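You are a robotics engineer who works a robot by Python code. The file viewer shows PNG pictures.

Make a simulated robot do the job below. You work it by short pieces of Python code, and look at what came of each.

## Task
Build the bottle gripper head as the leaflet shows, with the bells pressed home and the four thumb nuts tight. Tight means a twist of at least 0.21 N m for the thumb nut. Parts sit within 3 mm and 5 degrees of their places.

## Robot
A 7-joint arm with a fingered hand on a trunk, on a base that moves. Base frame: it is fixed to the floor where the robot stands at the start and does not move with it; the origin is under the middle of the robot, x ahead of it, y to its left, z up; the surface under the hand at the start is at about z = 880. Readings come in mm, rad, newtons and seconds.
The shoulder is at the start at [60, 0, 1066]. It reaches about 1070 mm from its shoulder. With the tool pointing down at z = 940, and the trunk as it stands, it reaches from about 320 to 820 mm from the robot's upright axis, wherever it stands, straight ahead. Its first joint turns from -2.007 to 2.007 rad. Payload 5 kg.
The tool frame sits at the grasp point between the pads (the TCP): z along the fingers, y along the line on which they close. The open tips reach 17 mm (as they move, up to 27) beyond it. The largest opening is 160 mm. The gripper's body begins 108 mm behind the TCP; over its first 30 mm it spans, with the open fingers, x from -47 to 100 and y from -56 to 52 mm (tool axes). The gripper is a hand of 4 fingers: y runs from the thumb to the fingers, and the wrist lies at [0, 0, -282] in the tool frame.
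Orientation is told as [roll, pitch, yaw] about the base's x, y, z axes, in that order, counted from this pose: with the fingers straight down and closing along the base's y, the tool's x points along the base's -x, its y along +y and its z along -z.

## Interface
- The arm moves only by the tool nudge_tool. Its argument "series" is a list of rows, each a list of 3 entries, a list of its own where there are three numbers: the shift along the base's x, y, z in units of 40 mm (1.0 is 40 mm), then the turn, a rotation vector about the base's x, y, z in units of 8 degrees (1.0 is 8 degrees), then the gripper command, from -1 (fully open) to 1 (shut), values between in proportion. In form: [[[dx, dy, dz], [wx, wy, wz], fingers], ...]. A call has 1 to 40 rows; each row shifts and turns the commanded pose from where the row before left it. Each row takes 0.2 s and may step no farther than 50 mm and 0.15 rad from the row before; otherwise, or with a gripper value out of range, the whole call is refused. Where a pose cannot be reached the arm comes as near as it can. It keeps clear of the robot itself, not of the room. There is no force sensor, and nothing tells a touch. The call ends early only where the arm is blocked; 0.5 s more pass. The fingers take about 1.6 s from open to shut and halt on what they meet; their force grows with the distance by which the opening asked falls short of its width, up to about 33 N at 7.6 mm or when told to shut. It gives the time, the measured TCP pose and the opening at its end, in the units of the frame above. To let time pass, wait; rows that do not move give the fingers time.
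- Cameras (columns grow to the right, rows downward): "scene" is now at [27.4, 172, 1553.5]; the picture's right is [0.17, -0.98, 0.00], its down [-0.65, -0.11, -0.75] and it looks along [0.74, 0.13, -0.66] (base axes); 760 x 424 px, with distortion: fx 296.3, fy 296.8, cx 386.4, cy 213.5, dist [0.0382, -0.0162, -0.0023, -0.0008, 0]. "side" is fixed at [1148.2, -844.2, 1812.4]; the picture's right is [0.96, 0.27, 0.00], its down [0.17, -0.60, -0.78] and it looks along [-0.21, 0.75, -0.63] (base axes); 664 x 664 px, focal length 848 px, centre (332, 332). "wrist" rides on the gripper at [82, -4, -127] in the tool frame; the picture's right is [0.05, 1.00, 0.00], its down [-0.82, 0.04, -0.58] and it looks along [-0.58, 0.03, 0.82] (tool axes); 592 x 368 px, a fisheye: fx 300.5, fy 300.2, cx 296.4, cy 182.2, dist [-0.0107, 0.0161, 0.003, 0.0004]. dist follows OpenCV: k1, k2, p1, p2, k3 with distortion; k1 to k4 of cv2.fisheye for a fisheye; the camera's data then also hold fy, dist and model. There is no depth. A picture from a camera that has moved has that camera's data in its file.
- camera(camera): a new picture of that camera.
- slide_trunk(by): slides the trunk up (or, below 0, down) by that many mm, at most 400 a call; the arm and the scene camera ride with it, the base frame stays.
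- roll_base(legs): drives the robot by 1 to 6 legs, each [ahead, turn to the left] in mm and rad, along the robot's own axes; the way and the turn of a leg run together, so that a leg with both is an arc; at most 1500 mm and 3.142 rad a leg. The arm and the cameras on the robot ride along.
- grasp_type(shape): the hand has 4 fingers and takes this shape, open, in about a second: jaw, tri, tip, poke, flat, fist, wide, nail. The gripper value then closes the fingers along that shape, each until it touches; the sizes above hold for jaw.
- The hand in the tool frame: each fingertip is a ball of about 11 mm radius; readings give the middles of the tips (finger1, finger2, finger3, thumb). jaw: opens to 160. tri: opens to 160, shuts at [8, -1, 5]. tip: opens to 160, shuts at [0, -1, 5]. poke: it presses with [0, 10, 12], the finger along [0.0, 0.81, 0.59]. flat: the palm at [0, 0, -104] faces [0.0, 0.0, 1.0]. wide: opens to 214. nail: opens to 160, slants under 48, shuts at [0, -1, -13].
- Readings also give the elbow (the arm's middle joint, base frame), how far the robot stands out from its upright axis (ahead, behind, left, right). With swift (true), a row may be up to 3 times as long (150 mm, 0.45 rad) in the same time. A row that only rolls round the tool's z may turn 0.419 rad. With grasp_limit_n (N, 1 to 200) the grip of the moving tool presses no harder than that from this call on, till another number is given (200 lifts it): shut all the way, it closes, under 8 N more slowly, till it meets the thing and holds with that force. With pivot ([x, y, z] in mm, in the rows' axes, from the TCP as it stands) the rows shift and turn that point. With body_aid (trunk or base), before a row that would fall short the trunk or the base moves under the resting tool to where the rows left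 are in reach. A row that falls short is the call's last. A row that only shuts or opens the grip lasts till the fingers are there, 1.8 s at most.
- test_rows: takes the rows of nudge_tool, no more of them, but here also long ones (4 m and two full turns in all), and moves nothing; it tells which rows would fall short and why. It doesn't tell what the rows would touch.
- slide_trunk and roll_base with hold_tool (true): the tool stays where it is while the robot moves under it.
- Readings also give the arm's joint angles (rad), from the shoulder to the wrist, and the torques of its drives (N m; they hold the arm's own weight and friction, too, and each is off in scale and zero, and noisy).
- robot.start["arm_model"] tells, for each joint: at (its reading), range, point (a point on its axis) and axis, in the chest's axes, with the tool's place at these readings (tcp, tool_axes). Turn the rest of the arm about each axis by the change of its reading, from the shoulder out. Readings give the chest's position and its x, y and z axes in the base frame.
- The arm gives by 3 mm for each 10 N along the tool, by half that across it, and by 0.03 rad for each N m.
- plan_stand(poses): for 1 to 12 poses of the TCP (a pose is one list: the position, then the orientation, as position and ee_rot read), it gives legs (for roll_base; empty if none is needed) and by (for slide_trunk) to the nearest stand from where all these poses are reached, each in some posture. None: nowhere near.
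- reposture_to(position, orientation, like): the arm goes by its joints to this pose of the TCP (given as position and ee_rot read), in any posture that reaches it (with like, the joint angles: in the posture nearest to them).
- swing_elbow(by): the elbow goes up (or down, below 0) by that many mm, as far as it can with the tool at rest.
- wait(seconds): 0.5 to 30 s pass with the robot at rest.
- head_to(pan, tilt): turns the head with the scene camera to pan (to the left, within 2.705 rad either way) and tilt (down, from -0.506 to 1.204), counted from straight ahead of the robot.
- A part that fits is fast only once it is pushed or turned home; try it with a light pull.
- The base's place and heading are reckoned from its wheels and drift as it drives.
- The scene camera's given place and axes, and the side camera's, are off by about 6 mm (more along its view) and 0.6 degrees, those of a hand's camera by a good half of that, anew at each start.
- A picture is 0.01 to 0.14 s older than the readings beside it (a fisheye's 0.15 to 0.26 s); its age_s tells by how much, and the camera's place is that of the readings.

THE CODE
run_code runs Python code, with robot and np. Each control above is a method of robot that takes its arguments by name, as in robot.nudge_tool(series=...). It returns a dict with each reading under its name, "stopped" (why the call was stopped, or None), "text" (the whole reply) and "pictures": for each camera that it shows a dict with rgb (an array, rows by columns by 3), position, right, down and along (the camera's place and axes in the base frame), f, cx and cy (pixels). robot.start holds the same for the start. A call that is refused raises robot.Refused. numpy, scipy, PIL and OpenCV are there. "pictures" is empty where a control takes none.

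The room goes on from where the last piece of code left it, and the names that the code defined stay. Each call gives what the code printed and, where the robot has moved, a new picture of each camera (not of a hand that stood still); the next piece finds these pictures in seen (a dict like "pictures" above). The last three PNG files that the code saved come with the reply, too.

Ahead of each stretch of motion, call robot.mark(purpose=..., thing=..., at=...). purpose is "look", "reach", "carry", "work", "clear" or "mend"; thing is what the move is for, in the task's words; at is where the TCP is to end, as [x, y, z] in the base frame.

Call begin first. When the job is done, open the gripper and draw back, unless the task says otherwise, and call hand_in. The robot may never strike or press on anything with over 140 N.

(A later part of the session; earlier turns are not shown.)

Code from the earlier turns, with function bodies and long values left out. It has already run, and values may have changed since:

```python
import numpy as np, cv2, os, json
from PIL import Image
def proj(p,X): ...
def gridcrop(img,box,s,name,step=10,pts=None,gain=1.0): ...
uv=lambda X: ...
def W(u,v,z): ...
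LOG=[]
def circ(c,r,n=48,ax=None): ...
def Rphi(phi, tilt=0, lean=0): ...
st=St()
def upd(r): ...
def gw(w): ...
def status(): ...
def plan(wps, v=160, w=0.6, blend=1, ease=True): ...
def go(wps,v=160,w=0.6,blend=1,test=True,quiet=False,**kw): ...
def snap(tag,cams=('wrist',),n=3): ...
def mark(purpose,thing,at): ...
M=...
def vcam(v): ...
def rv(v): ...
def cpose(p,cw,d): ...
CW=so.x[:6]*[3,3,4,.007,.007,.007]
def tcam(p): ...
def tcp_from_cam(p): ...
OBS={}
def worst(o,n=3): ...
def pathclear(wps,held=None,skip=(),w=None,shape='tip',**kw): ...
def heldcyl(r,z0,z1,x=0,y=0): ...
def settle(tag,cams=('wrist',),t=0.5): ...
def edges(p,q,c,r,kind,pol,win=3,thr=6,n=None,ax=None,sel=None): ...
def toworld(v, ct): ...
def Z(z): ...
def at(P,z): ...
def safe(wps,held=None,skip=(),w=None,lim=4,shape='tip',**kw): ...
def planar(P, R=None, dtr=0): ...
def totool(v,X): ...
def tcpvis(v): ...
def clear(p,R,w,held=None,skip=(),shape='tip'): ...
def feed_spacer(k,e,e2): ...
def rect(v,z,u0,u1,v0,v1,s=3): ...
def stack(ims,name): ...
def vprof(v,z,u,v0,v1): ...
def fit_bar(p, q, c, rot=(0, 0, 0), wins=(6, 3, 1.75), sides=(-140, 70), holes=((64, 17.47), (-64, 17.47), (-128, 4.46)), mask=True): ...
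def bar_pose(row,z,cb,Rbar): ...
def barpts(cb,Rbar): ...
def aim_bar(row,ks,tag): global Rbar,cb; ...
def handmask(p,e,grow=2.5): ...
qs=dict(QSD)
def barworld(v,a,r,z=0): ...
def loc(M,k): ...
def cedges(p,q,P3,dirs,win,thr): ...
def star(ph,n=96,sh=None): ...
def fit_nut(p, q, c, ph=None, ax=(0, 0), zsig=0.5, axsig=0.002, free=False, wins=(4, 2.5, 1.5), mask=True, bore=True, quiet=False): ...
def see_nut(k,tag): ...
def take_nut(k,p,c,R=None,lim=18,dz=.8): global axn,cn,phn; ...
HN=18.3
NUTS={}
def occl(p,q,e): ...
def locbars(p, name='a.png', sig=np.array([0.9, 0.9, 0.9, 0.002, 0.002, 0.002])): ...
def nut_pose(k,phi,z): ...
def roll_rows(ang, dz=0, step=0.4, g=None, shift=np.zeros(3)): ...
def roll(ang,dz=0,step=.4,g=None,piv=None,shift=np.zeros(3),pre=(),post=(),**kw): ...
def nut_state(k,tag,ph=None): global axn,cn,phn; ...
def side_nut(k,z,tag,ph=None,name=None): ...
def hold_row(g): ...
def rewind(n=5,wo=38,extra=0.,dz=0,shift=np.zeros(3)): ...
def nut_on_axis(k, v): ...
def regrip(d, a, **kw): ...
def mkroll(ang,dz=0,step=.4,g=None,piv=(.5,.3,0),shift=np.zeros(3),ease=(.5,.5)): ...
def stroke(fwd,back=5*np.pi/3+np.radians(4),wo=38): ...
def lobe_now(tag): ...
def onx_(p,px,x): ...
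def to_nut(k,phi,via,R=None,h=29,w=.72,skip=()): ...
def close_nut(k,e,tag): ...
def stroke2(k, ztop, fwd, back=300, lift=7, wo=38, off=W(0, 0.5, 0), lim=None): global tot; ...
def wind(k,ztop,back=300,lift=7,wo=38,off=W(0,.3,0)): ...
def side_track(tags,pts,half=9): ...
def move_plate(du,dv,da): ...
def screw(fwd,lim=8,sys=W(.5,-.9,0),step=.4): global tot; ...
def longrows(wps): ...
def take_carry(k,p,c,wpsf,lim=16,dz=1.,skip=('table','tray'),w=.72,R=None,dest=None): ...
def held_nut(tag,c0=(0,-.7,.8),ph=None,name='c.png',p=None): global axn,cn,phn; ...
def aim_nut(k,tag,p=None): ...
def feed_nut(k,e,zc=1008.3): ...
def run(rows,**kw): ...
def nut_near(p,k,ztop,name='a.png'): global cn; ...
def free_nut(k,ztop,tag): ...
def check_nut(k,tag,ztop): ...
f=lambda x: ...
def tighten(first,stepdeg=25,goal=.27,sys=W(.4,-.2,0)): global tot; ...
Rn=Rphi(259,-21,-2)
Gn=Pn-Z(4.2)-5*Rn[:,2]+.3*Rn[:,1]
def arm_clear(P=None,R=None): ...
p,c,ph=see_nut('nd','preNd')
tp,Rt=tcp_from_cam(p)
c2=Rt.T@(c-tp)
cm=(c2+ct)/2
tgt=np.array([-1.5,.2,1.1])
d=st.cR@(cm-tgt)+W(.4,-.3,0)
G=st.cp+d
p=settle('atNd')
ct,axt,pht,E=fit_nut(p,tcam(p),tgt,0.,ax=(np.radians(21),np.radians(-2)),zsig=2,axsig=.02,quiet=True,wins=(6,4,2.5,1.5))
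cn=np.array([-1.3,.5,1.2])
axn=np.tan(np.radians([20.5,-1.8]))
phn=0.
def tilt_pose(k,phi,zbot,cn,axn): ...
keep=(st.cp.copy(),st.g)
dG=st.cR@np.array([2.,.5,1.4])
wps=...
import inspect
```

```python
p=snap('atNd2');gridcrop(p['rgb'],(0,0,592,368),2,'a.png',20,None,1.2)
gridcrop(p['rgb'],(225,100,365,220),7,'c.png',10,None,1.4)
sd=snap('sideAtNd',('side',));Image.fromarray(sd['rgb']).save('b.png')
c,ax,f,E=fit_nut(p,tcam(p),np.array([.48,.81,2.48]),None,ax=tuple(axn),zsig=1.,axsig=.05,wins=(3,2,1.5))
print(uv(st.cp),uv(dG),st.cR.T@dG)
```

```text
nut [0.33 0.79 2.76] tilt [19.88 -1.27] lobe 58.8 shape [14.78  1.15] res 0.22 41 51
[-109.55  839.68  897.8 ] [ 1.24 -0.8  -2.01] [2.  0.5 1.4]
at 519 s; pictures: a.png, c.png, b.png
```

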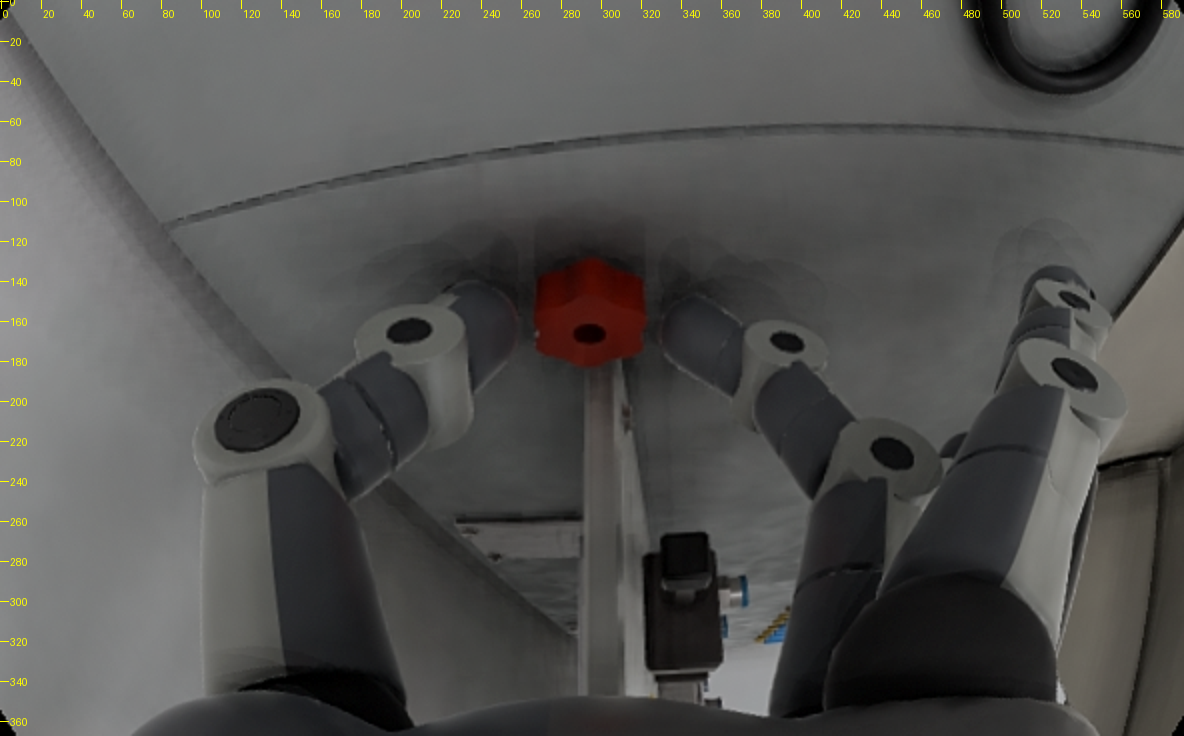

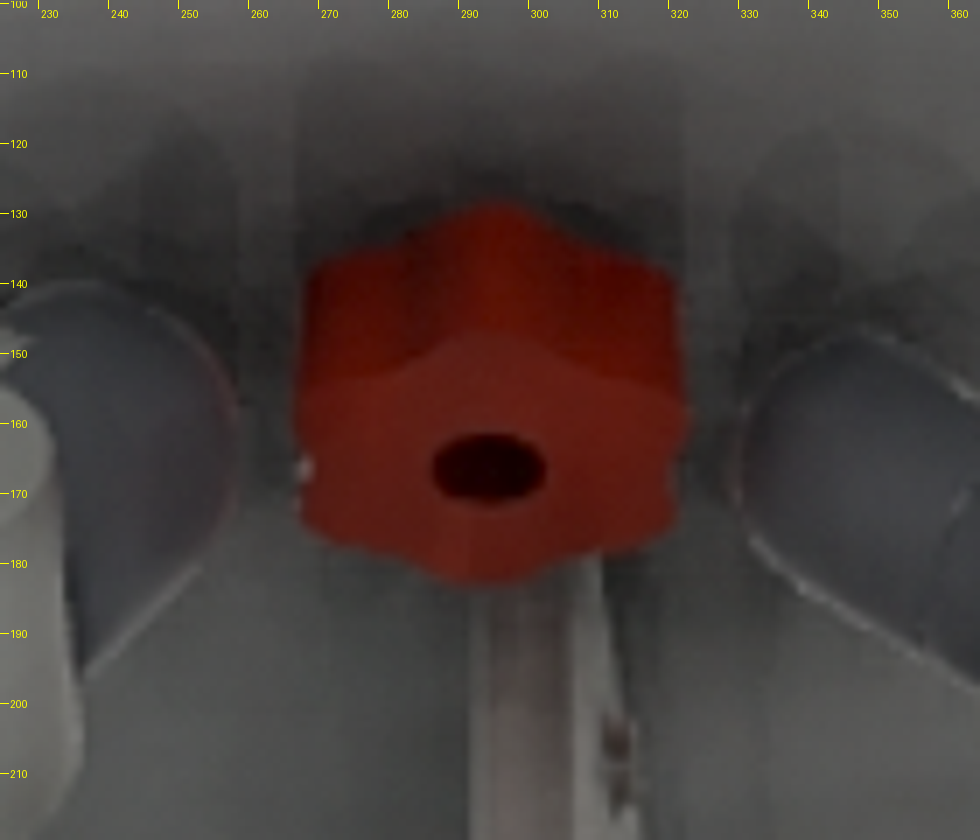

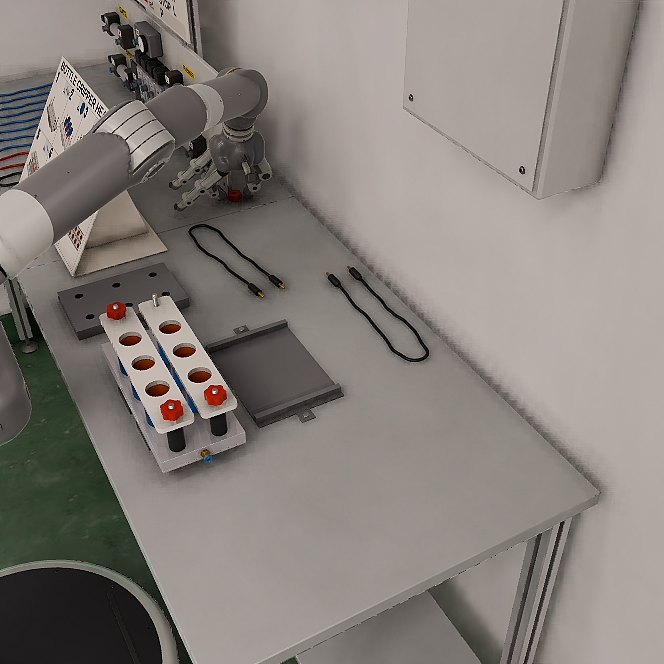

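```python
for t in st.r['fingertips']: print(uv(st.p+st.R@np.array(t)), 'over table',(st.p+st.R@np.array(t))[2]-879.5-11)
print('TCP by nut: ', 879.5+HN-(st.R@c)[2])
# history of the outer fingers in earlier pinches
for x in LOG:
    if x['cam']=='wrist' and any(s in x['tag'] for s in('FL','Nd','Nc','Nb')): print(x['tag'],x['tips'].round(0).tolist())
```

```text
[-98.22 710.6  907.28] over table 16.777034489541734
[-116.66  810.66  895.53] over table 5.027998837493897
[-153.24  724.56  926.54] over table 36.04077797305138
[-104.3   869.66  897.08] over table 6.581910424938087
TCP by nut:  900.4785173041496
hoverSsFL [[30.0, 94.0, 4.0], [0.0, 19.0, 6.0], [-30.0, 95.0, 4.0], [-0.0, -22.0, 4.0]]
hoverSsFL [[30.0, 94.0, 4.0], [0.0, 19.0, 6.0], [-30.0, 95.0, 4.0], [-0.0, -22.0, 4.0]]
feedsFL [[30.0, 94.0, 4.0], [0.0, 19.0, 6.0], [-30.0, 95.0, 4.0], [-0.0, -22.0, 4.0]]
relSsFL [[30.0, 124.0, -14.0], [1.0, 28.0, 6.0], [-29.0, 123.0, -13.0], [0.0, -30.0, 4.0]]
preNb [[30.0, 122.0, -13.0], [-0.0, 32.0, 6.0], [-30.0, 124.0, -15.0], [0.0, -32.0, 4.0]]
preNc [[30.0, 124.0, -15.0], [0.0, 32.0, 7.0], [-30.0, 124.0, -15.0], [1.0, -34.0, 5.0]]
hoverNFL [[30.0, 94.0, 5.0], [0.0, 22.0, 6.0], [-30.0, 104.0, 1.0], [0.0, -26.0, 5.0]]
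hoverNFL2 [[30.0, 94.0, 5.0], [0.0, 22.0, 6.0], [-30.0, 104.0, 1.0], [0.0, -26.0, 5.0]]
hoverNFL3 [[30.0, 94.0, 5.0], [0.0, 22.0, 6.0], [-30.0, 104.0, 1.0], [0.0, -26.0, 5.0]]
feedsFL [[30.0, 94.0, 5.0], [0.0, 22.0, 6.0], [-30.0, 104.0, 1.0], [0.0, -26.0, 5.0]]
threadsFL [[30.0, 94.0, 5.0], [0.0, 24.0, 6.0], [-30.0, 104.0, 1.0], [0.0, -26.0, 5.0]]
FL1 [[31.0, 94.0, 4.0], [-0.0, 23.0, 6.0], [-30.0, 101.0, 2.0], [-0.0, -25.0, 3.0]]
FL1b [[30.0, 124.0, -14.0], [0.0, 29.0, 7.0], [-30.0, 125.0, -15.0], [0.0, -32.0, 4.0]]
FL2 [[31.0, 95.0, 5.0], [0.0, 24.0, 6.0], [-30.0, 94.0, 5.0], [0.0, -25.0, 4.0]]
FL2b [[30.0, 126.0, -14.0], [0.0, 29.0, 7.0], [-29.0, 124.0, -15.0], [-0.0, -31.0, 4.0]]
FL3 [[30.0, 98.0, 4.0], [-0.0, 24.0, 7.0], [-31.0, 94.0, 4.0], [0.0, -25.0, 4.0]]
FL3b [[30.0, 125.0, -15.0], [-1.0, 29.0, 6.0], [-30.0, 124.0, -15.0], [-0.0, -32.0, 4.0]]
FL4 [[30.0, 101.0, 3.0], [0.0, 15.0, 3.0], [-30.0, 96.0, 4.0], [0.0, -25.0, 3.0]]
FL4b [[29.0, 121.0, -11.0], [1.0, 30.0, 5.0], [-30.0, 123.0, -13.0], [0.0, -33.0, 4.0]]
FL4c [[29.0, 126.0, -15.0], [-0.0, 31.0, 6.0], [-30.0, 123.0, -13.0], [0.0, -33.0, 4.0]]
FL5 [[29.0, 94.0, 5.0], [-0.0, 21.0, 6.0], [-30.0, 95.0, 4.0], [0.0, -25.0, 3.0]]
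wayNd [[30.0, 125.0, -15.0], [0.0, 31.0, 6.0], [-30.0, 126.0, -14.0], [1.0, -33.0, 4.0]]
preNd [[30.0, 125.0, -15.0], [0.0, 31.0, 6.0], [-30.0, 126.0, -14.0], [1.0, -33.0, 4.0]]
atNd [[30.0, 125.0, -15.0], [0.0, 30.0, 6.0], [-30.0, 122.0, -13.0], [1.0, -30.0, 3.0]]
atNd2 [[30.0, 125.0, -15.0], [0.0, 30.0, 6.0], [-30.0, 122.0, -13.0], [1.0, -30.0, 3.0]]
at 519 s; pictures: none, as the robot has not moved
```

```python
mark('reach','thumb nut',st.cp+dG)
rows=[[(dG/40).tolist(),[0,0,0],st.g],hold_row(gw(21))];st.cp=st.cp+dG;st.g=gw(21)
r=run(rows,grasp_limit_n=16);print(r['fingertips'])
assert 22<r['grip_width']<31
p=snap('gotNd')
c,ax,f,E=fit_nut(p,tcam(p),np.array([-1.3,.5,1.2]),0.,ax=tuple(axn),zsig=1.,axsig=.05,wins=(3,2,1.5))
gridcrop(p['rgb'],(225,100,365,220),7,'c.png',10,E,1.4)
if np.linalg.norm(c-cn)<4 and np.linalg.norm(ax-axn)<.12:
    Hs,Rs_=tilt_pose('sBL',232,1015,cn,axn)
    wps=[(st.cp+Z(7)+W(1,0,0),None,None,30),(st.cp+W(22,-3,45),None,None,90),(W(60,805,1005),None,None),(W(230,650,1048),Rs_,None),(at(Hs,1044)+W(-12,25,0),None,None),(Hs+Z(3),None,None,50)]
    mark('carry','thumb nut',at(loc(M,'sBL'),1008.3));OBS.pop('nd',None)
    go(wps,w=.7);print(st.r['fingertips'])
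    p=settle('hoverNd');gridcrop(p['rgb'],(0,0,592,368),2,'a.png',20,None,1.2)
    c2,ax2,f2,E=fit_nut(p,tcam(p),c,f,ax=tuple(ax),zsig=1.,axsig=.05,wins=(3,2,1.5))
    gridcrop(p['rgb'],(225,100,365,220),7,'b.png',10,E,1.4)
```

```text
tcp [-107.35  840.26  899.6 ] phi -100.2 err [0.96 1.38 3.8 ] rerr(mrad) [18.  0.  2.] w 27.1 q [-0.262, 1.243, 0.766, 0.808, -0.82, 1.187, -2.585] stop None
t7 0.04
[[30.5, 112.6, -4.5], [-0.3, 21.1, 5.5], [-30.0, 110.2, -3.2], [-0.3, -25.8, 2.6]]
nut [ 1.42 -1.13  0.3 ] tilt [20.44 -0.19] lobe 58.9 shape [14.79  1.15] res 0.19 30 35
tcp [ 310.12  521.64 1036.9 ] phi -127.3 err [-1.17  0.71 -0.05] rerr(mrad) [ 3. -2.  7.] w 26.4 q [1.881, 0.562, 2.054, 2.496, -0.581, 0.81, -2.262] stop None
[[30.6, 94.7, 5.7], [0.2, 21.8, 5.4], [-30.5, 94.8, 5.1], [-0.1, -27.3, 3.8]]
nut [ 2.27 -0.59  0.01] tilt [21.83 -2.12] lobe 57.5 shape [14.78  1.16] res 0.17 65 69
at 527 s; pictures: scene, wrist, side, c.png, a.png, b.png
```

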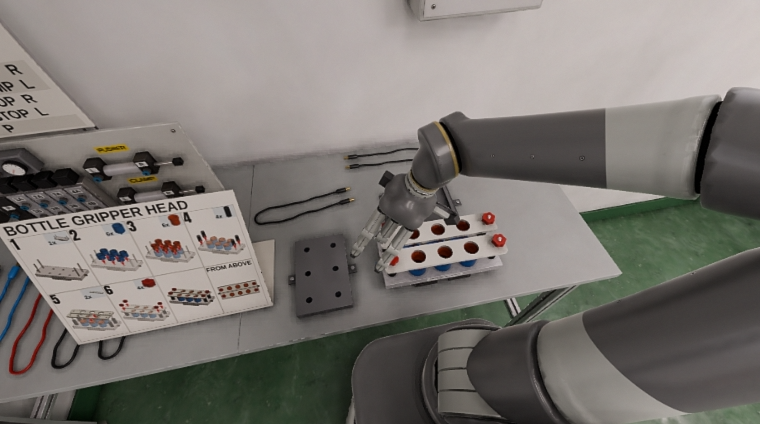

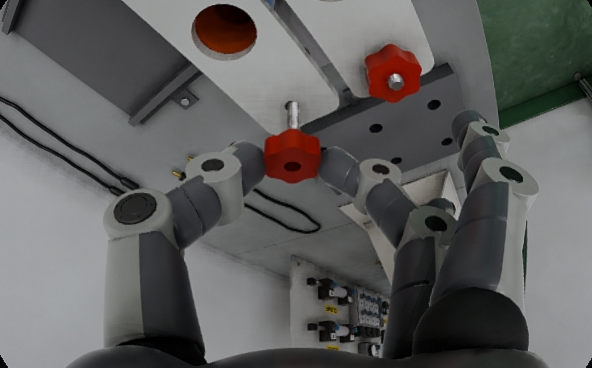

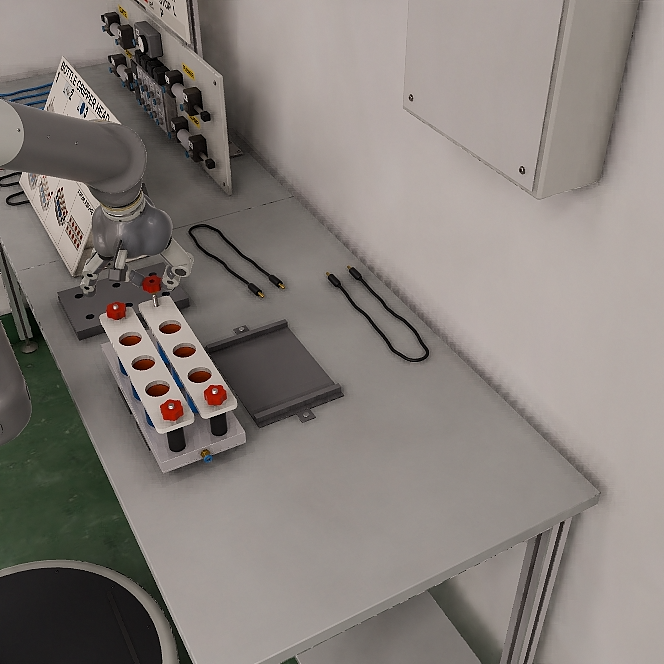

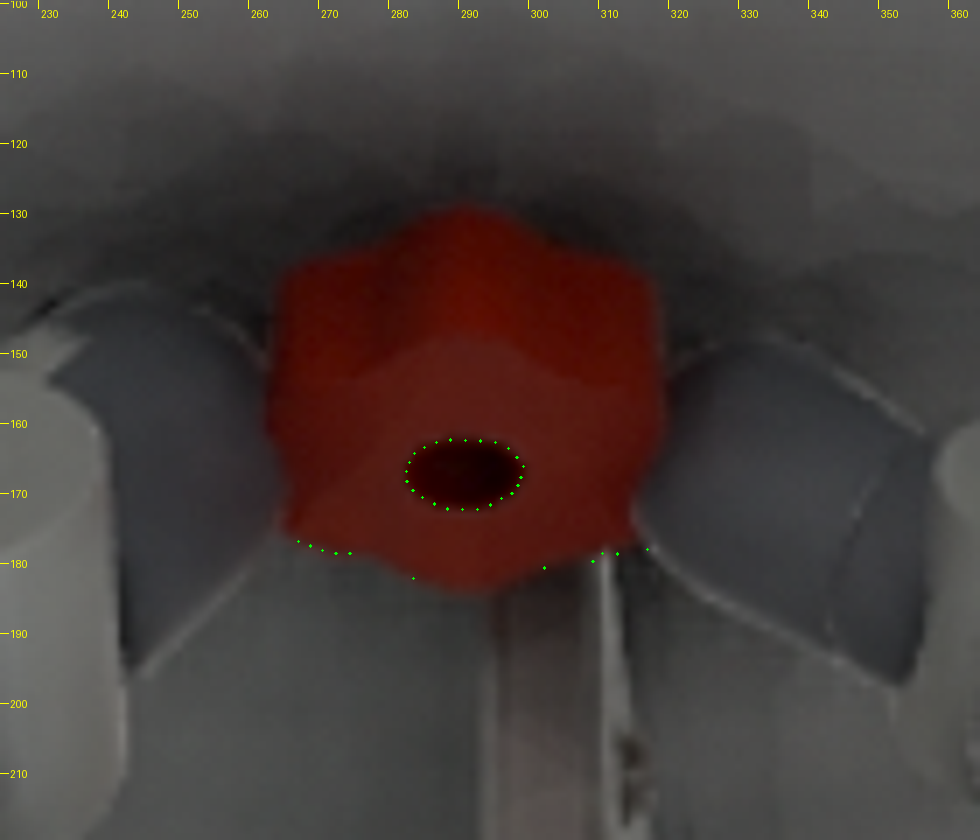

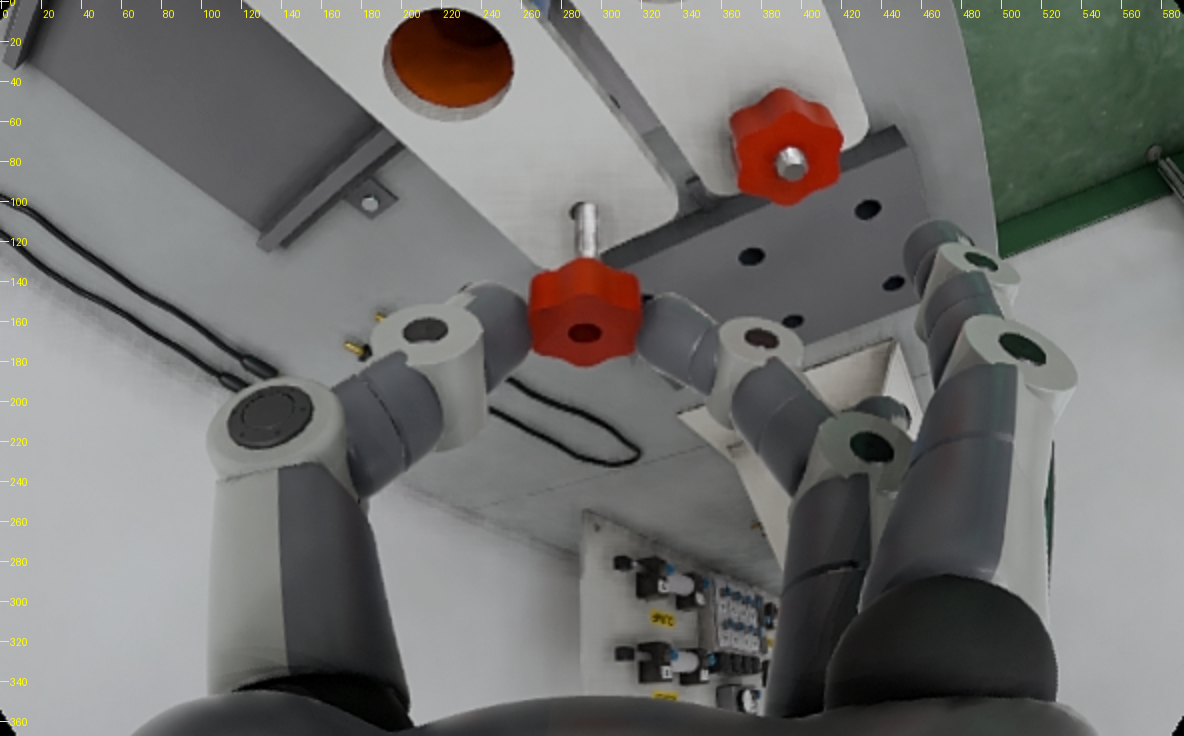

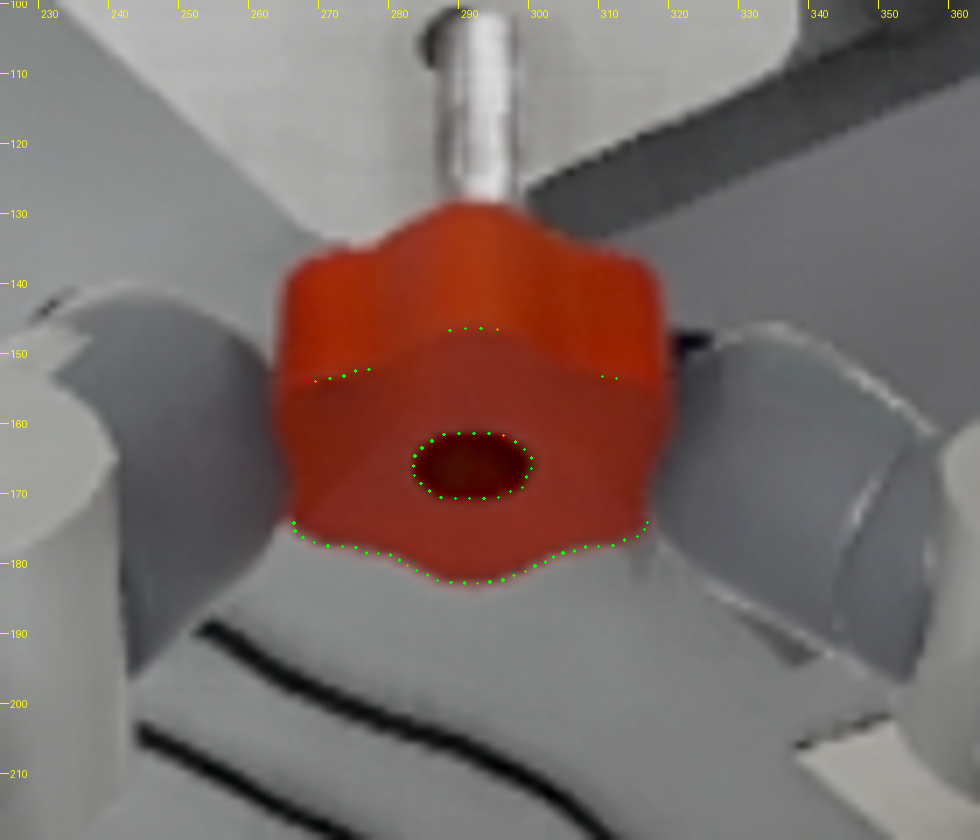

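```python
sc=snap('sceneHoverNd',('scene',),n=10);sd=snap('sideHoverNd',('side',),n=10);p=snap('hoverNd2',n=10)
gridcrop(sc['rgb'],(370,200,450,280),11,'a.png',10,None,1.3)
gridcrop(sd['rgb'],(100,260,180,335),11,'b.png',10,None,1.3)
for z0 in(-1,1,3):
    c0=np.array([2.27,-.59,0.01])+np.array([-.54,.02,.84])*z0/.84
    c2,ax2,f2,E=fit_nut(p,tcam(p),c0,np.radians(57.5),ax=(.38,-.03),zsig=3.,axsig=.1,wins=(2.5,2,1.5))
cn,axn,phn=c2,ax2,f2
p['held']=(21,-6,20);v=locbars(p,'c.png')
a=np.r_[axn,1];a/=np.linalg.norm(a);top=toworld(v,cn);bot=toworld(v,cn+HN*a);T=loc(M,'sBL');print(uv(T),uv(T-bot),uv(T-top),uv(tcpvis(v)-st.cp),M['r_nb'])
o,Rc=cpose(p,CW,v['d']);d1=(top-o)/np.linalg.norm(top-o);d2=(top-qs['position'])/np.linalg.norm(top-qs['position']);d3=(top-sc['position'])/np.linalg.norm(top-sc['position']);print(uv(d1),uv(d2),uv(d3),np.degrees(np.arccos([d1@d2,d1@d3])))
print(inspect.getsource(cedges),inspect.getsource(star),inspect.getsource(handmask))
```

```text
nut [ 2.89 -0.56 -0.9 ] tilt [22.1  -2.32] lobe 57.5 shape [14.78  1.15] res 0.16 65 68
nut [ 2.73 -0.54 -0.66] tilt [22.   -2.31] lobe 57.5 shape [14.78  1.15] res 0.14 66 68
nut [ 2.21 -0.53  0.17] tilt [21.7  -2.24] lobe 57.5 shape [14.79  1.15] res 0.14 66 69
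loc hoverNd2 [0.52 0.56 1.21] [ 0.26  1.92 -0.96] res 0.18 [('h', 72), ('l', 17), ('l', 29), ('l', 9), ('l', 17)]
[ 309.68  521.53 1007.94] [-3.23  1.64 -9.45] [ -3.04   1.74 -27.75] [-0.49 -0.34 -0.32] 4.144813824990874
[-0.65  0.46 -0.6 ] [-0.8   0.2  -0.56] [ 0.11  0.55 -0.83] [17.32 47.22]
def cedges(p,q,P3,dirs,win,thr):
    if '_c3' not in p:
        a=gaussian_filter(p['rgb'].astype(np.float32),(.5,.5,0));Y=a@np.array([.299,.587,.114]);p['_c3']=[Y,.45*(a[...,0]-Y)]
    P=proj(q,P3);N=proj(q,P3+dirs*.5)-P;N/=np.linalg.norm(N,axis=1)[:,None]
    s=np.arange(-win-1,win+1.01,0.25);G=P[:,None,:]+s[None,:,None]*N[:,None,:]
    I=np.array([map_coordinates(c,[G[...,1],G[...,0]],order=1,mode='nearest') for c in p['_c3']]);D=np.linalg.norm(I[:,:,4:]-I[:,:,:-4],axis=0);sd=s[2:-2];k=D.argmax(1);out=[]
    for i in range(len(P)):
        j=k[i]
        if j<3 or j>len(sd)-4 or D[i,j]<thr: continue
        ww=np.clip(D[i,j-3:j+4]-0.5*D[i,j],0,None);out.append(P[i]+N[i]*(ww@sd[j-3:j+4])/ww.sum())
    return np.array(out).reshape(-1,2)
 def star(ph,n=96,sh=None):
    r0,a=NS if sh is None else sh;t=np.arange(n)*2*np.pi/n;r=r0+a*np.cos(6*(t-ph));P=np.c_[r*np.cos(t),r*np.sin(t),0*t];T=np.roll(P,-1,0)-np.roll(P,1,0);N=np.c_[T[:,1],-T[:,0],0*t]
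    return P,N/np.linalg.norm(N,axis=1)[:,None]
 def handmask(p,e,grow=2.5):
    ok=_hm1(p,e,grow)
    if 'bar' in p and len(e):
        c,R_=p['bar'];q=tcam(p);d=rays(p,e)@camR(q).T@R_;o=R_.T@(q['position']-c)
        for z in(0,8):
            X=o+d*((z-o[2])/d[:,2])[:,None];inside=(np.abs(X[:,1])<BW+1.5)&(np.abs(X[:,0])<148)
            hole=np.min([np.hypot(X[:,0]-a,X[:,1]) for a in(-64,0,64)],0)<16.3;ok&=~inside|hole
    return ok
at 527 s; pictures: a.png, b.png, c.png
```

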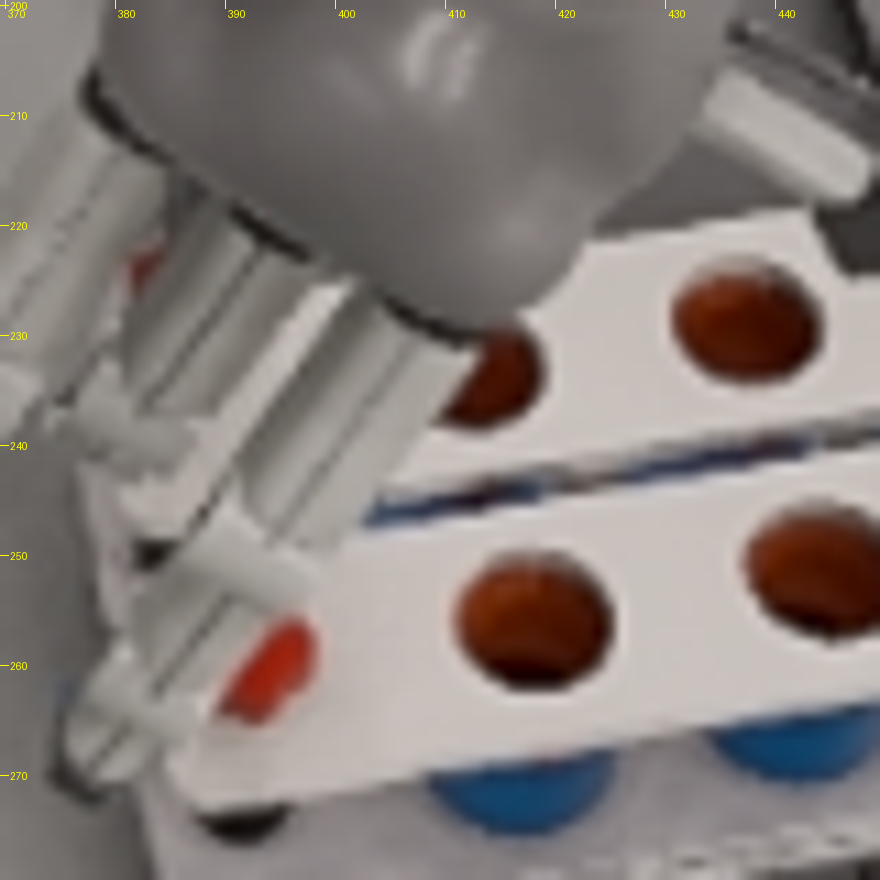

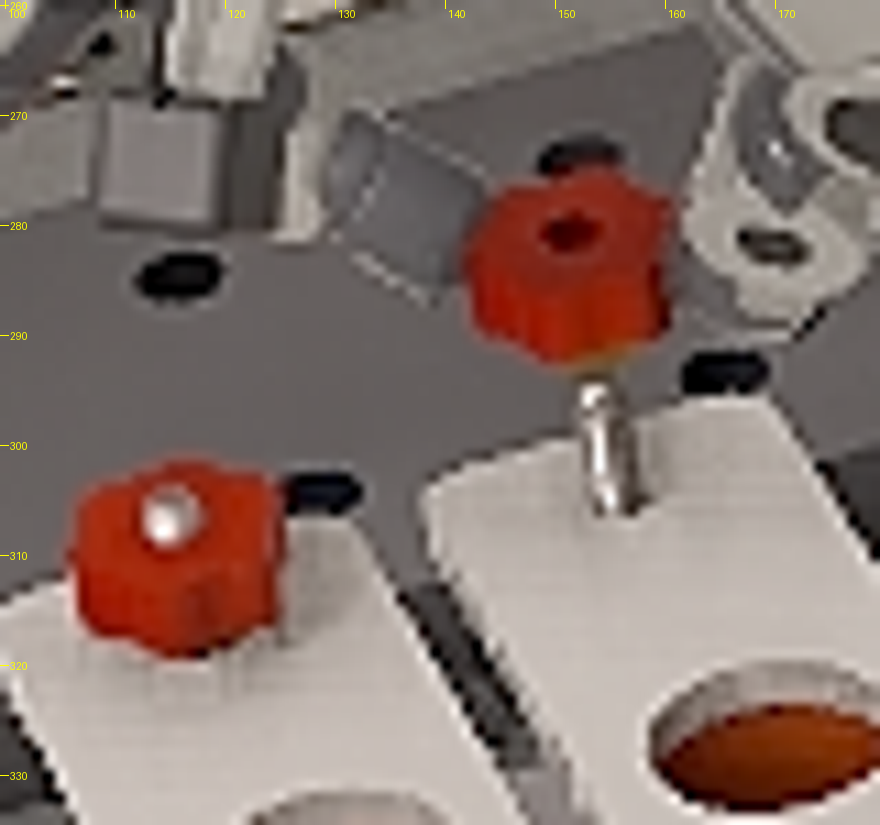

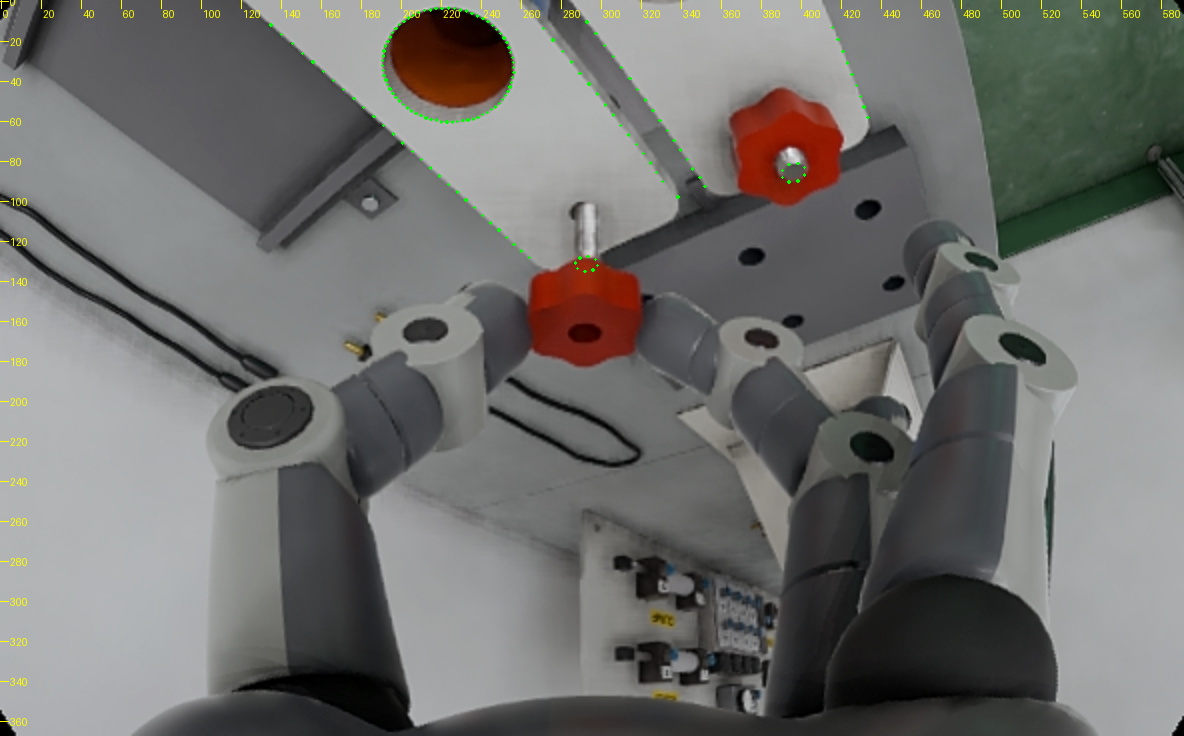

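```python
def tri(o1,d1,o2,d2):
    A=np.c_[d1,-d2];t=np.linalg.lstsq(A,o2-o1,rcond=None)[0];return t,o1+d1*t[0],o2+d2*t[1]
# reference: FL nut in both cameras
TF=at(loc(M,'sFL'),NUTS['sFL']-.4)
cs,_,phs,E0=fit_nut(sd,qs,TF,None,zsig=.01,mask=False,bore=False,wins=(2,1.5,1.25));
cw,_,phw,E1=fit_nut(p,vcam(v),TF,None,zsig=.01,mask=False,bore=False,wins=(2.5,2,1.5));
print('FL side',uv(cs-TF),'wrist',uv(cw-TF))
ch,axh,phh,E2=fit_nut(sd,qs,top,None,zsig=.01,axsig=.005,mask=False,bore=True,wins=(2,1.5,1.25))
ch2,axh,phh,E3=fit_nut(sd,qs,top,phh,zsig=.01,axsig=.005,mask=False,bore=False,wins=(2,1.5,1.25))
e=edges(sd,qs,ch,M['r_nb'],'Y',1,1.5,3,n=24);print('bore px',e.mean(0),proj(qs,ch),proj(qs,ch2),proj(qs,top))
for c_ in(ch,ch2):
    for corr_ in(0,1):
        X=c_-corr_*(cs-cw);dd=(X-qs['position'])/np.linalg.norm(X-qs['position']);t,A,B=tri(top,d1,qs['position'],dd);print(corr_,'along wrist ray %.2f'%t[0],'gap %.2f'%np.linalg.norm(A-B),totool(v,A))
gridcrop(sd['rgb'],(100,260,180,335),12,'b.png',10,np.vstack([E0,E2,proj(qs,circ(loc(M,'sBL'),3.2,8))]),1.3)
# how the same fit behaved on nuts whose place was known (on their studs)
for x in LOG:
    if x['cam']=='wrist' and (x['tag'].startswith('thread') or x['tag'].startswith('hoverN')) and x is not p and 'Nd' not in x['tag']:
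        print(x['tag'],end=' ');fit_nut(x,tcam(x),np.array([0,-.7,.8]),None,zsig=3.,axsig=.1,wins=(3,2,1.5))
```

```text
nut [ 308.98  458.09 1003.6 ] tilt [-0.    0.02] lobe 36.1 shape [14.81  1.14] res 0.16 59 65
nut [ 308.98  457.33 1003.6 ] tilt [-0.03  0.11] lobe 37.1 shape [14.74  1.16] res 0.20 68 78
FL side [0.26 0.56 0.  ] wrist [ 0.25 -0.19 -0.  ]
nut [ 312.96  520.71 1035.69] tilt [ 0.13 -0.03] lobe 23.7 shape [14.81  1.15] res 0.19 66 78
nut [ 312.85  520.75 1035.69] tilt [ 0.13 -0.01] lobe 23.5 shape [14.81  1.15] res 0.26 42 53
bore px [151.43 280.69] [[151.44 280.68]] [[151.44 280.64]] [[150.83 280.77]]
0 along wrist ray 3.10 gap 0.24 [ 0.54 -0.51  2.78]
1 along wrist ray 0.81 gap 0.05 [ 1.77 -0.53  0.85]
0 along wrist ray 3.07 gap 0.31 [ 0.56 -0.51  2.76]
1 along wrist ray 0.79 gap 0.02 [ 1.78 -0.53  0.83]
hoverNFR nut [0.39 0.51 0.91] tilt [ 0.32 -1.35] lobe 57.4 shape [14.78  1.18] res 0.15 88 88
hoverNBR nut [ 2.26  1.2  -0.19] tilt [ 0.9  -0.48] lobe 58.5 shape [14.78  1.19] res 0.19 91 98
hoverNBR2 nut [ 2.19  1.17 -0.07] tilt [ 1.04 -0.8 ] lobe 58.7 shape [14.78  1.19] res 0.20 92 98
threadsBR nut [ 1.96  1.19 -0.02] tilt [ 0.47 -1.58] lobe 58.7 shape [14.77  1.21] res 0.17 83 97
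hoverNFL nut [-2.27  0.15  0.07] tilt [ 0.46 -0.07] lobe 1.1 shape [14.78  1.19] res 0.20 84 89
hoverNFL2 nut [-2.28  0.1   0.33] tilt [ 0.66 -0.84] lobe 0.7 shape [14.77  1.19] res 0.18 84 91
hoverNFL3 nut [-1.93  0.08 -0.25] tilt [ 0.96 -0.39] lobe 1.1 shape [14.78  1.18] res 0.18 85 91
threadsFL nut [-3.47  0.51  1.49] tilt [ 1.06 -0.34] lobe 1.3 shape [14.79  1.17] res 0.19 78 84
at 527 s; pictures: b.png
```

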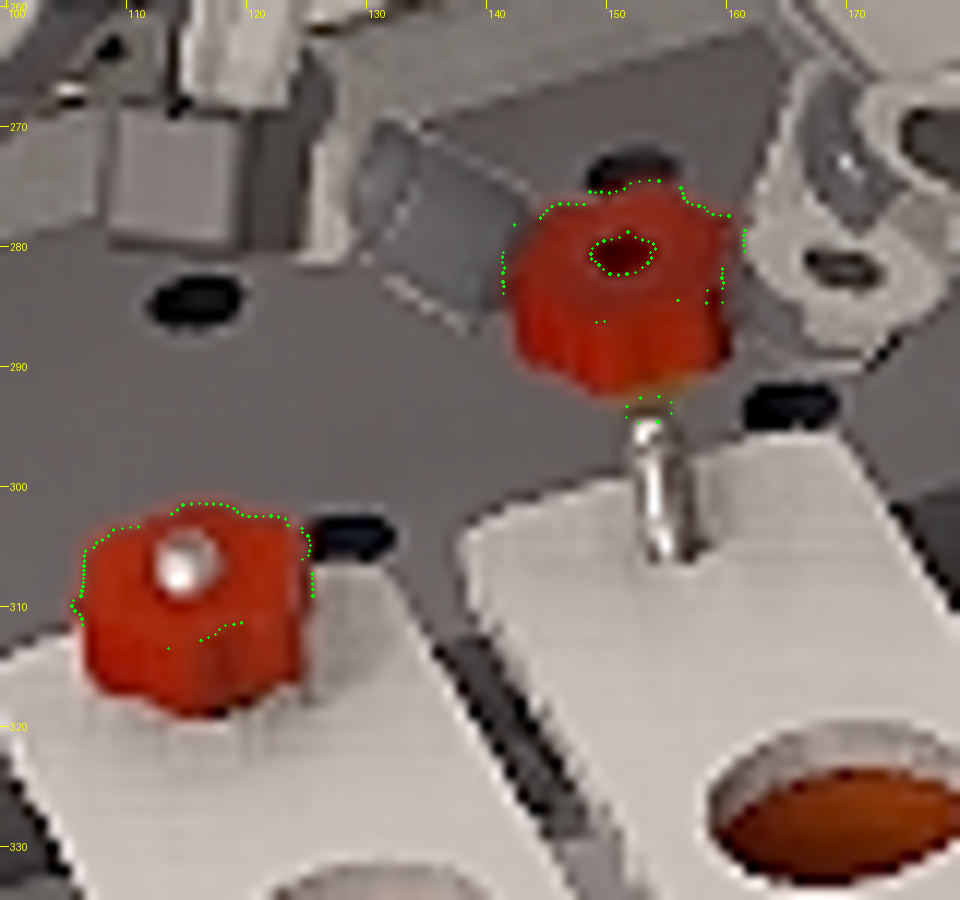

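```python
CN0=np.array([2.0,-.53,.5])
def aim_t(k,tag,zs=.3):
    global cn,axn,phn
    upd(robot.wait(seconds=.5));p=snap(tag,n=6)
    cn,axn,phn,E=fit_nut(p,tcam(p),cn,phn,ax=tuple(axn),zsig=zs,axsig=.1,wins=(3,2,1.5))
    gridcrop(p['rgb'],(225,100,365,220),7,'c.png',10,E,1.4);p['held']=(21,-6,20);v=locbars(p)
    a=np.r_[axn,1];a/=np.linalg.norm(a);top=toworld(v,cn);bot=toworld(v,cn+HN*a);T=loc(M,k);st.tr=tcpvis(v)-st.cp
    print('stud - nut bottom',uv(T-bot),'top',uv(T-top)[:2],'nut top over bar %.2f'%(top[2]-M['pz']-59.9),'tracking',uv(st.tr),'j7',st.r['joint angles'][6]);return v,T-bot
cn=CN0.copy();a=np.r_[axn,1];a/=np.linalg.norm(a);e=loc(M,'sBL')-toworld(v,cn+HN*a);st.tr=tcpvis(v)-st.cp;print(uv(e))
go([(st.cp+e+Z(3)+.3*st.tr,None,None,12)],quiet=True)
v,e=aim_t('sBL','closeNd',.1)
sd=snap('sideCloseNd',('side',),n=10);top=toworld(v,cn);ch,_,_,E2=fit_nut(sd,qs,top,phh,zsig=.01,axsig=.005,mask=False,bore=True,wins=(2,1.5,1.25))
X=ch-(cs-cw);dd=(X-qs['position'])/np.linalg.norm(X-qs['position']);t,A,B=tri(top,d1,qs['position'],dd);print('along wrist ray %.2f'%t[0],'gap %.2f'%np.linalg.norm(A-B),totool(v,A))
gridcrop(sd['rgb'],(100,260,180,335),12,'b.png',10,E2,1.3)
```

```text
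[-2.98  1.45 -9.21]
nut [ 1.97 -0.62  0.49] tilt [21.59 -2.  ] lobe 57.5 shape [14.79  1.15] res 0.15 66 69
loc closeNd [-0.69 -1.33 -0.27] [ 2.11  1.67 -1.17] res 0.20 [('h', 72), ('l', 17), ('l', 29), ('l', 9), ('l', 17)]
stud - nut bottom [-0.35  0.86 -4.13] top [-0.16  0.92] nut top over bar 44.53 tracking [-0.02 -1.13  0.89] j7 -2.149
nut [ 309.7   521.75 1030.37] tilt [-0.09  0.13] lobe 25.1 shape [14.8   1.15] res 0.18 75 89
along wrist ray 1.00 gap 0.22 [ 1.44 -0.61  1.34]
at 528 s; pictures: scene, wrist, side, c.png, a.png, b.png
```

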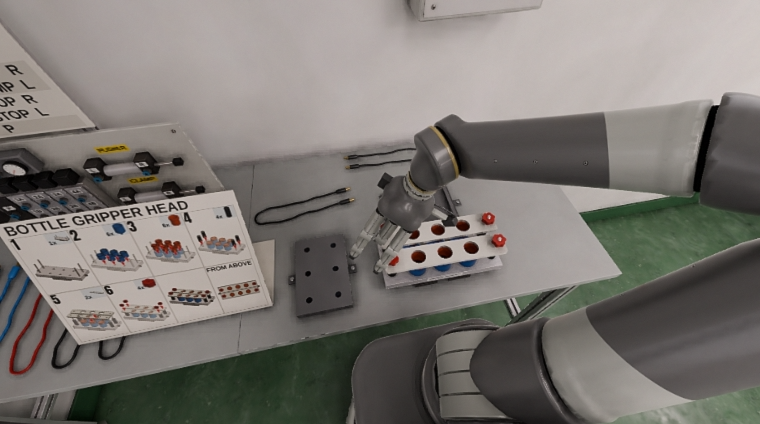

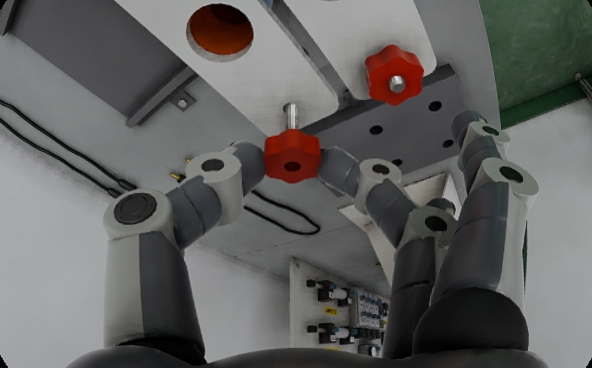

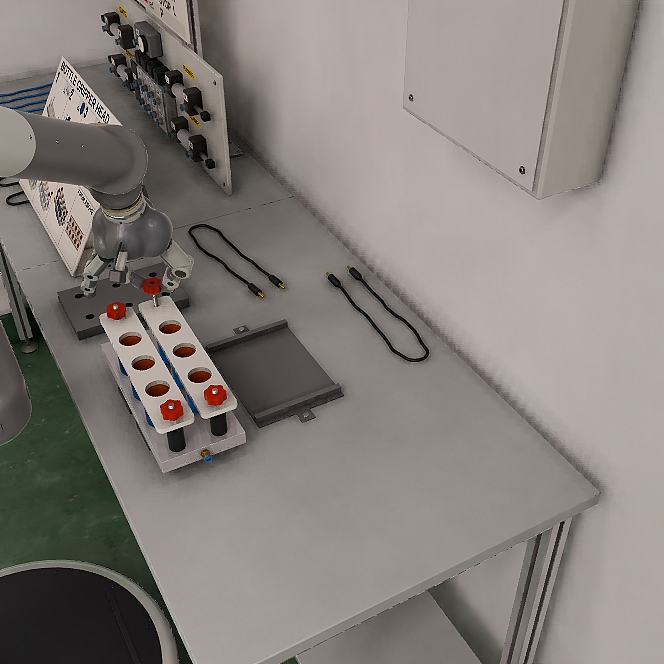

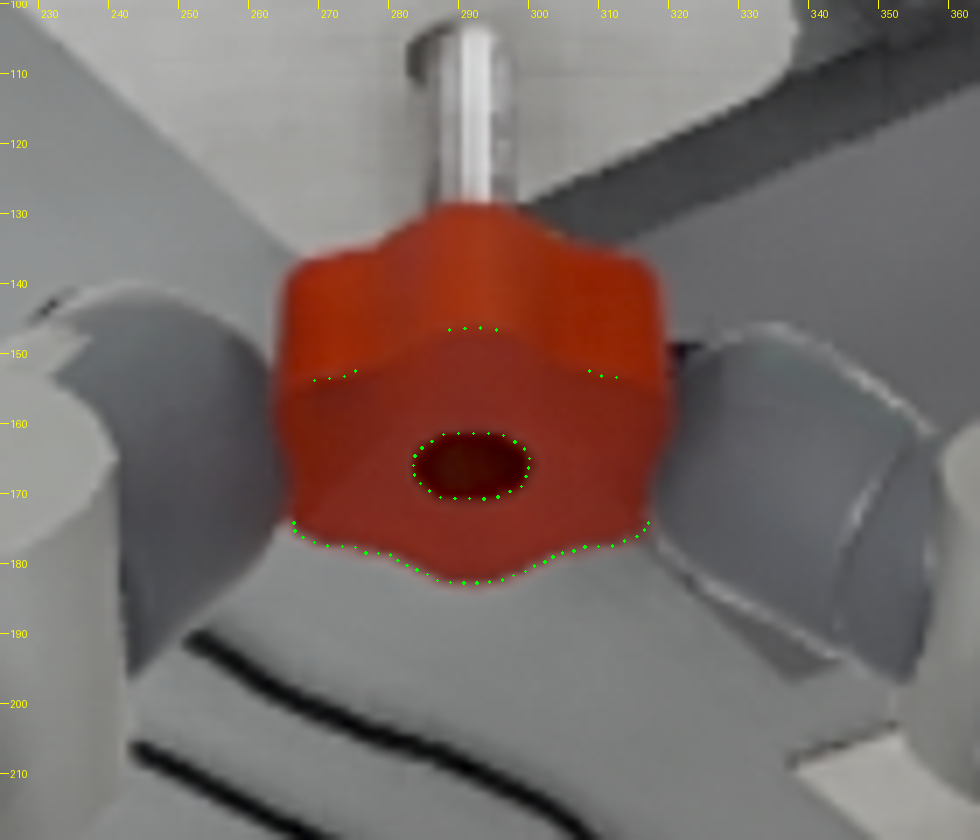

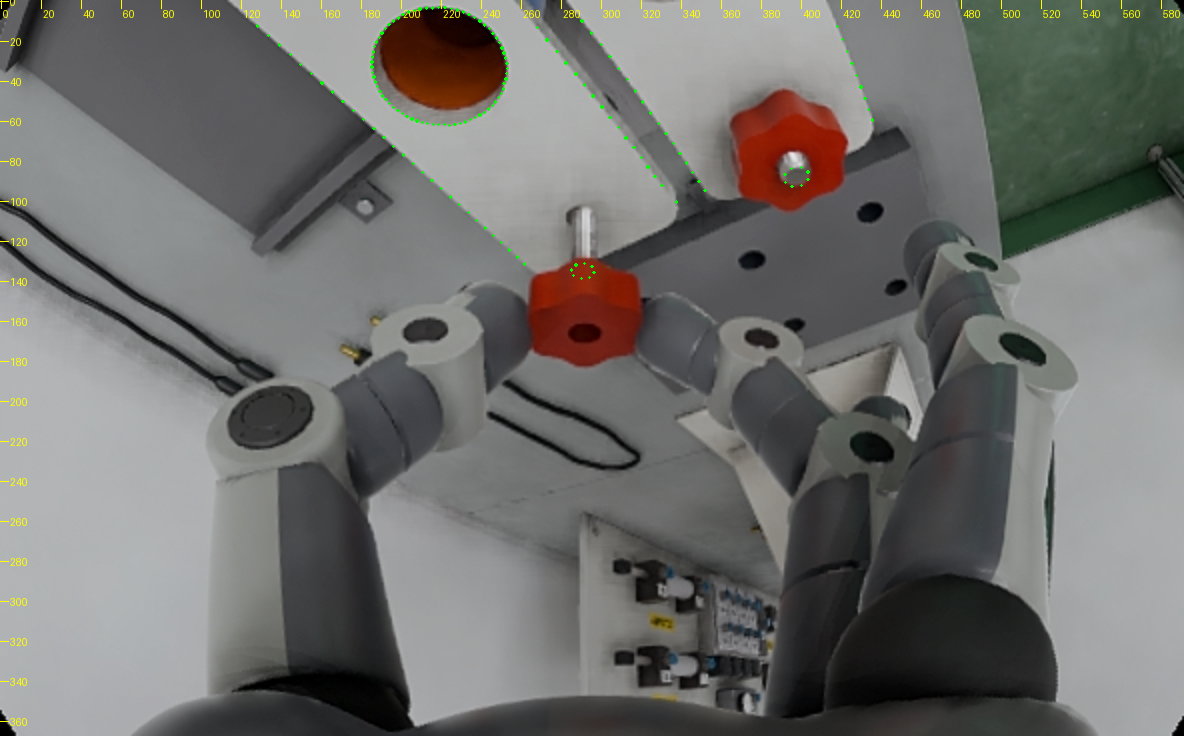

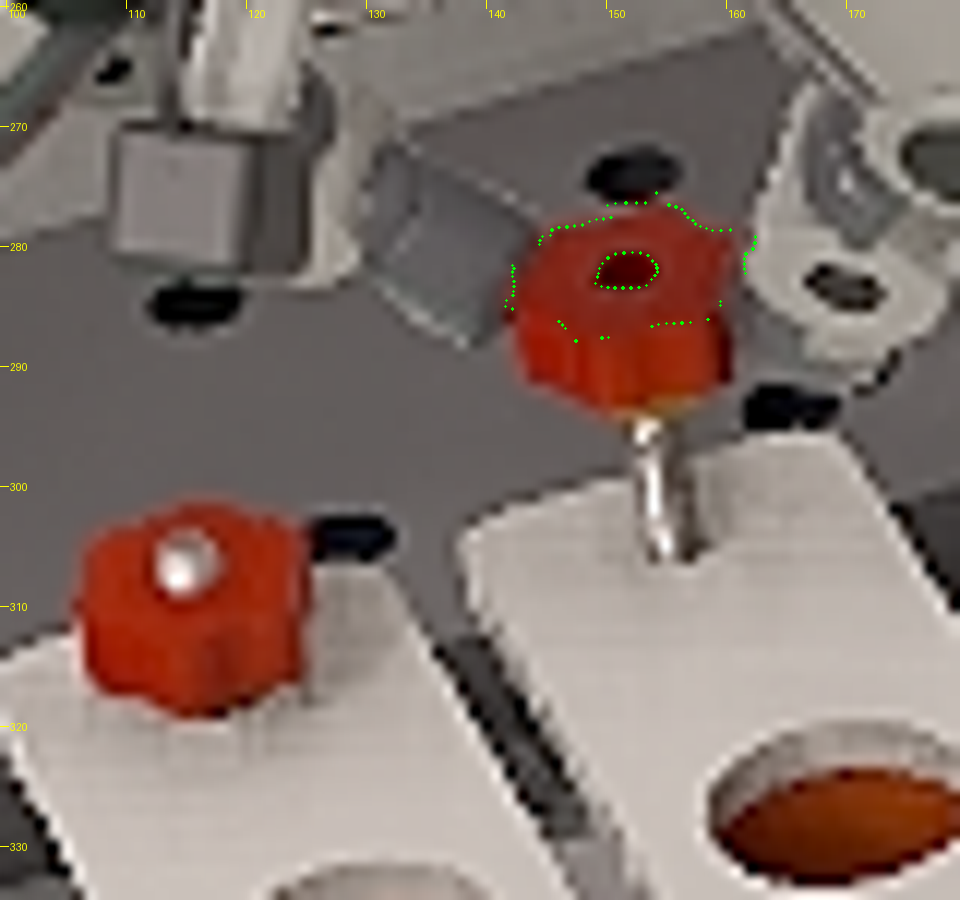

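```python
c_0=cn.copy();a_0=axn.copy();d=W(-.3,.35,0)
go([(st.cp+d+Z(-2),None,None,8),(st.cp+d+Z(e[2]-5.5),None,None,11)])
v,e=aim_t('sBL','feedsBL',.5);print(cn-c_0,np.degrees(axn-a_0),st.r['joint torques'])
```

```text
tcp [ 307.29  521.57 1021.6 ] phi -127.3 err [-0.58 -1.07  0.59] rerr(mrad) [ 4. -4.  7.] w 26.4 q [1.772, 0.609, 1.967, 2.512, -0.703, 0.785, -2.136] stop None
nut [ 2.01 -0.59  0.45] tilt [21.59 -2.1 ] lobe 57.5 shape [14.79  1.15] res 0.14 63 65
loc feedsBL [-0.24 -0.26 -0.43] [ 0.26  2.68 -3.06] res 0.18 [('h', 72), ('l', 17), ('l', 27), ('h', 10), ('l', 10), ('l', 18)]
stud - nut bottom [0.06 0.16 5.61] top [0.21 0.24] nut top over bar 34.79 tracking [-0.12 -0.76  0.75] j7 -2.136
[ 0.04  0.03 -0.05] [ 0.   -0.11] [0.19, -4.32, 2.91, -7.17, 0.32, -0.36, -0.01]
at 531 s; pictures: scene, wrist, side, c.png, a.png
```

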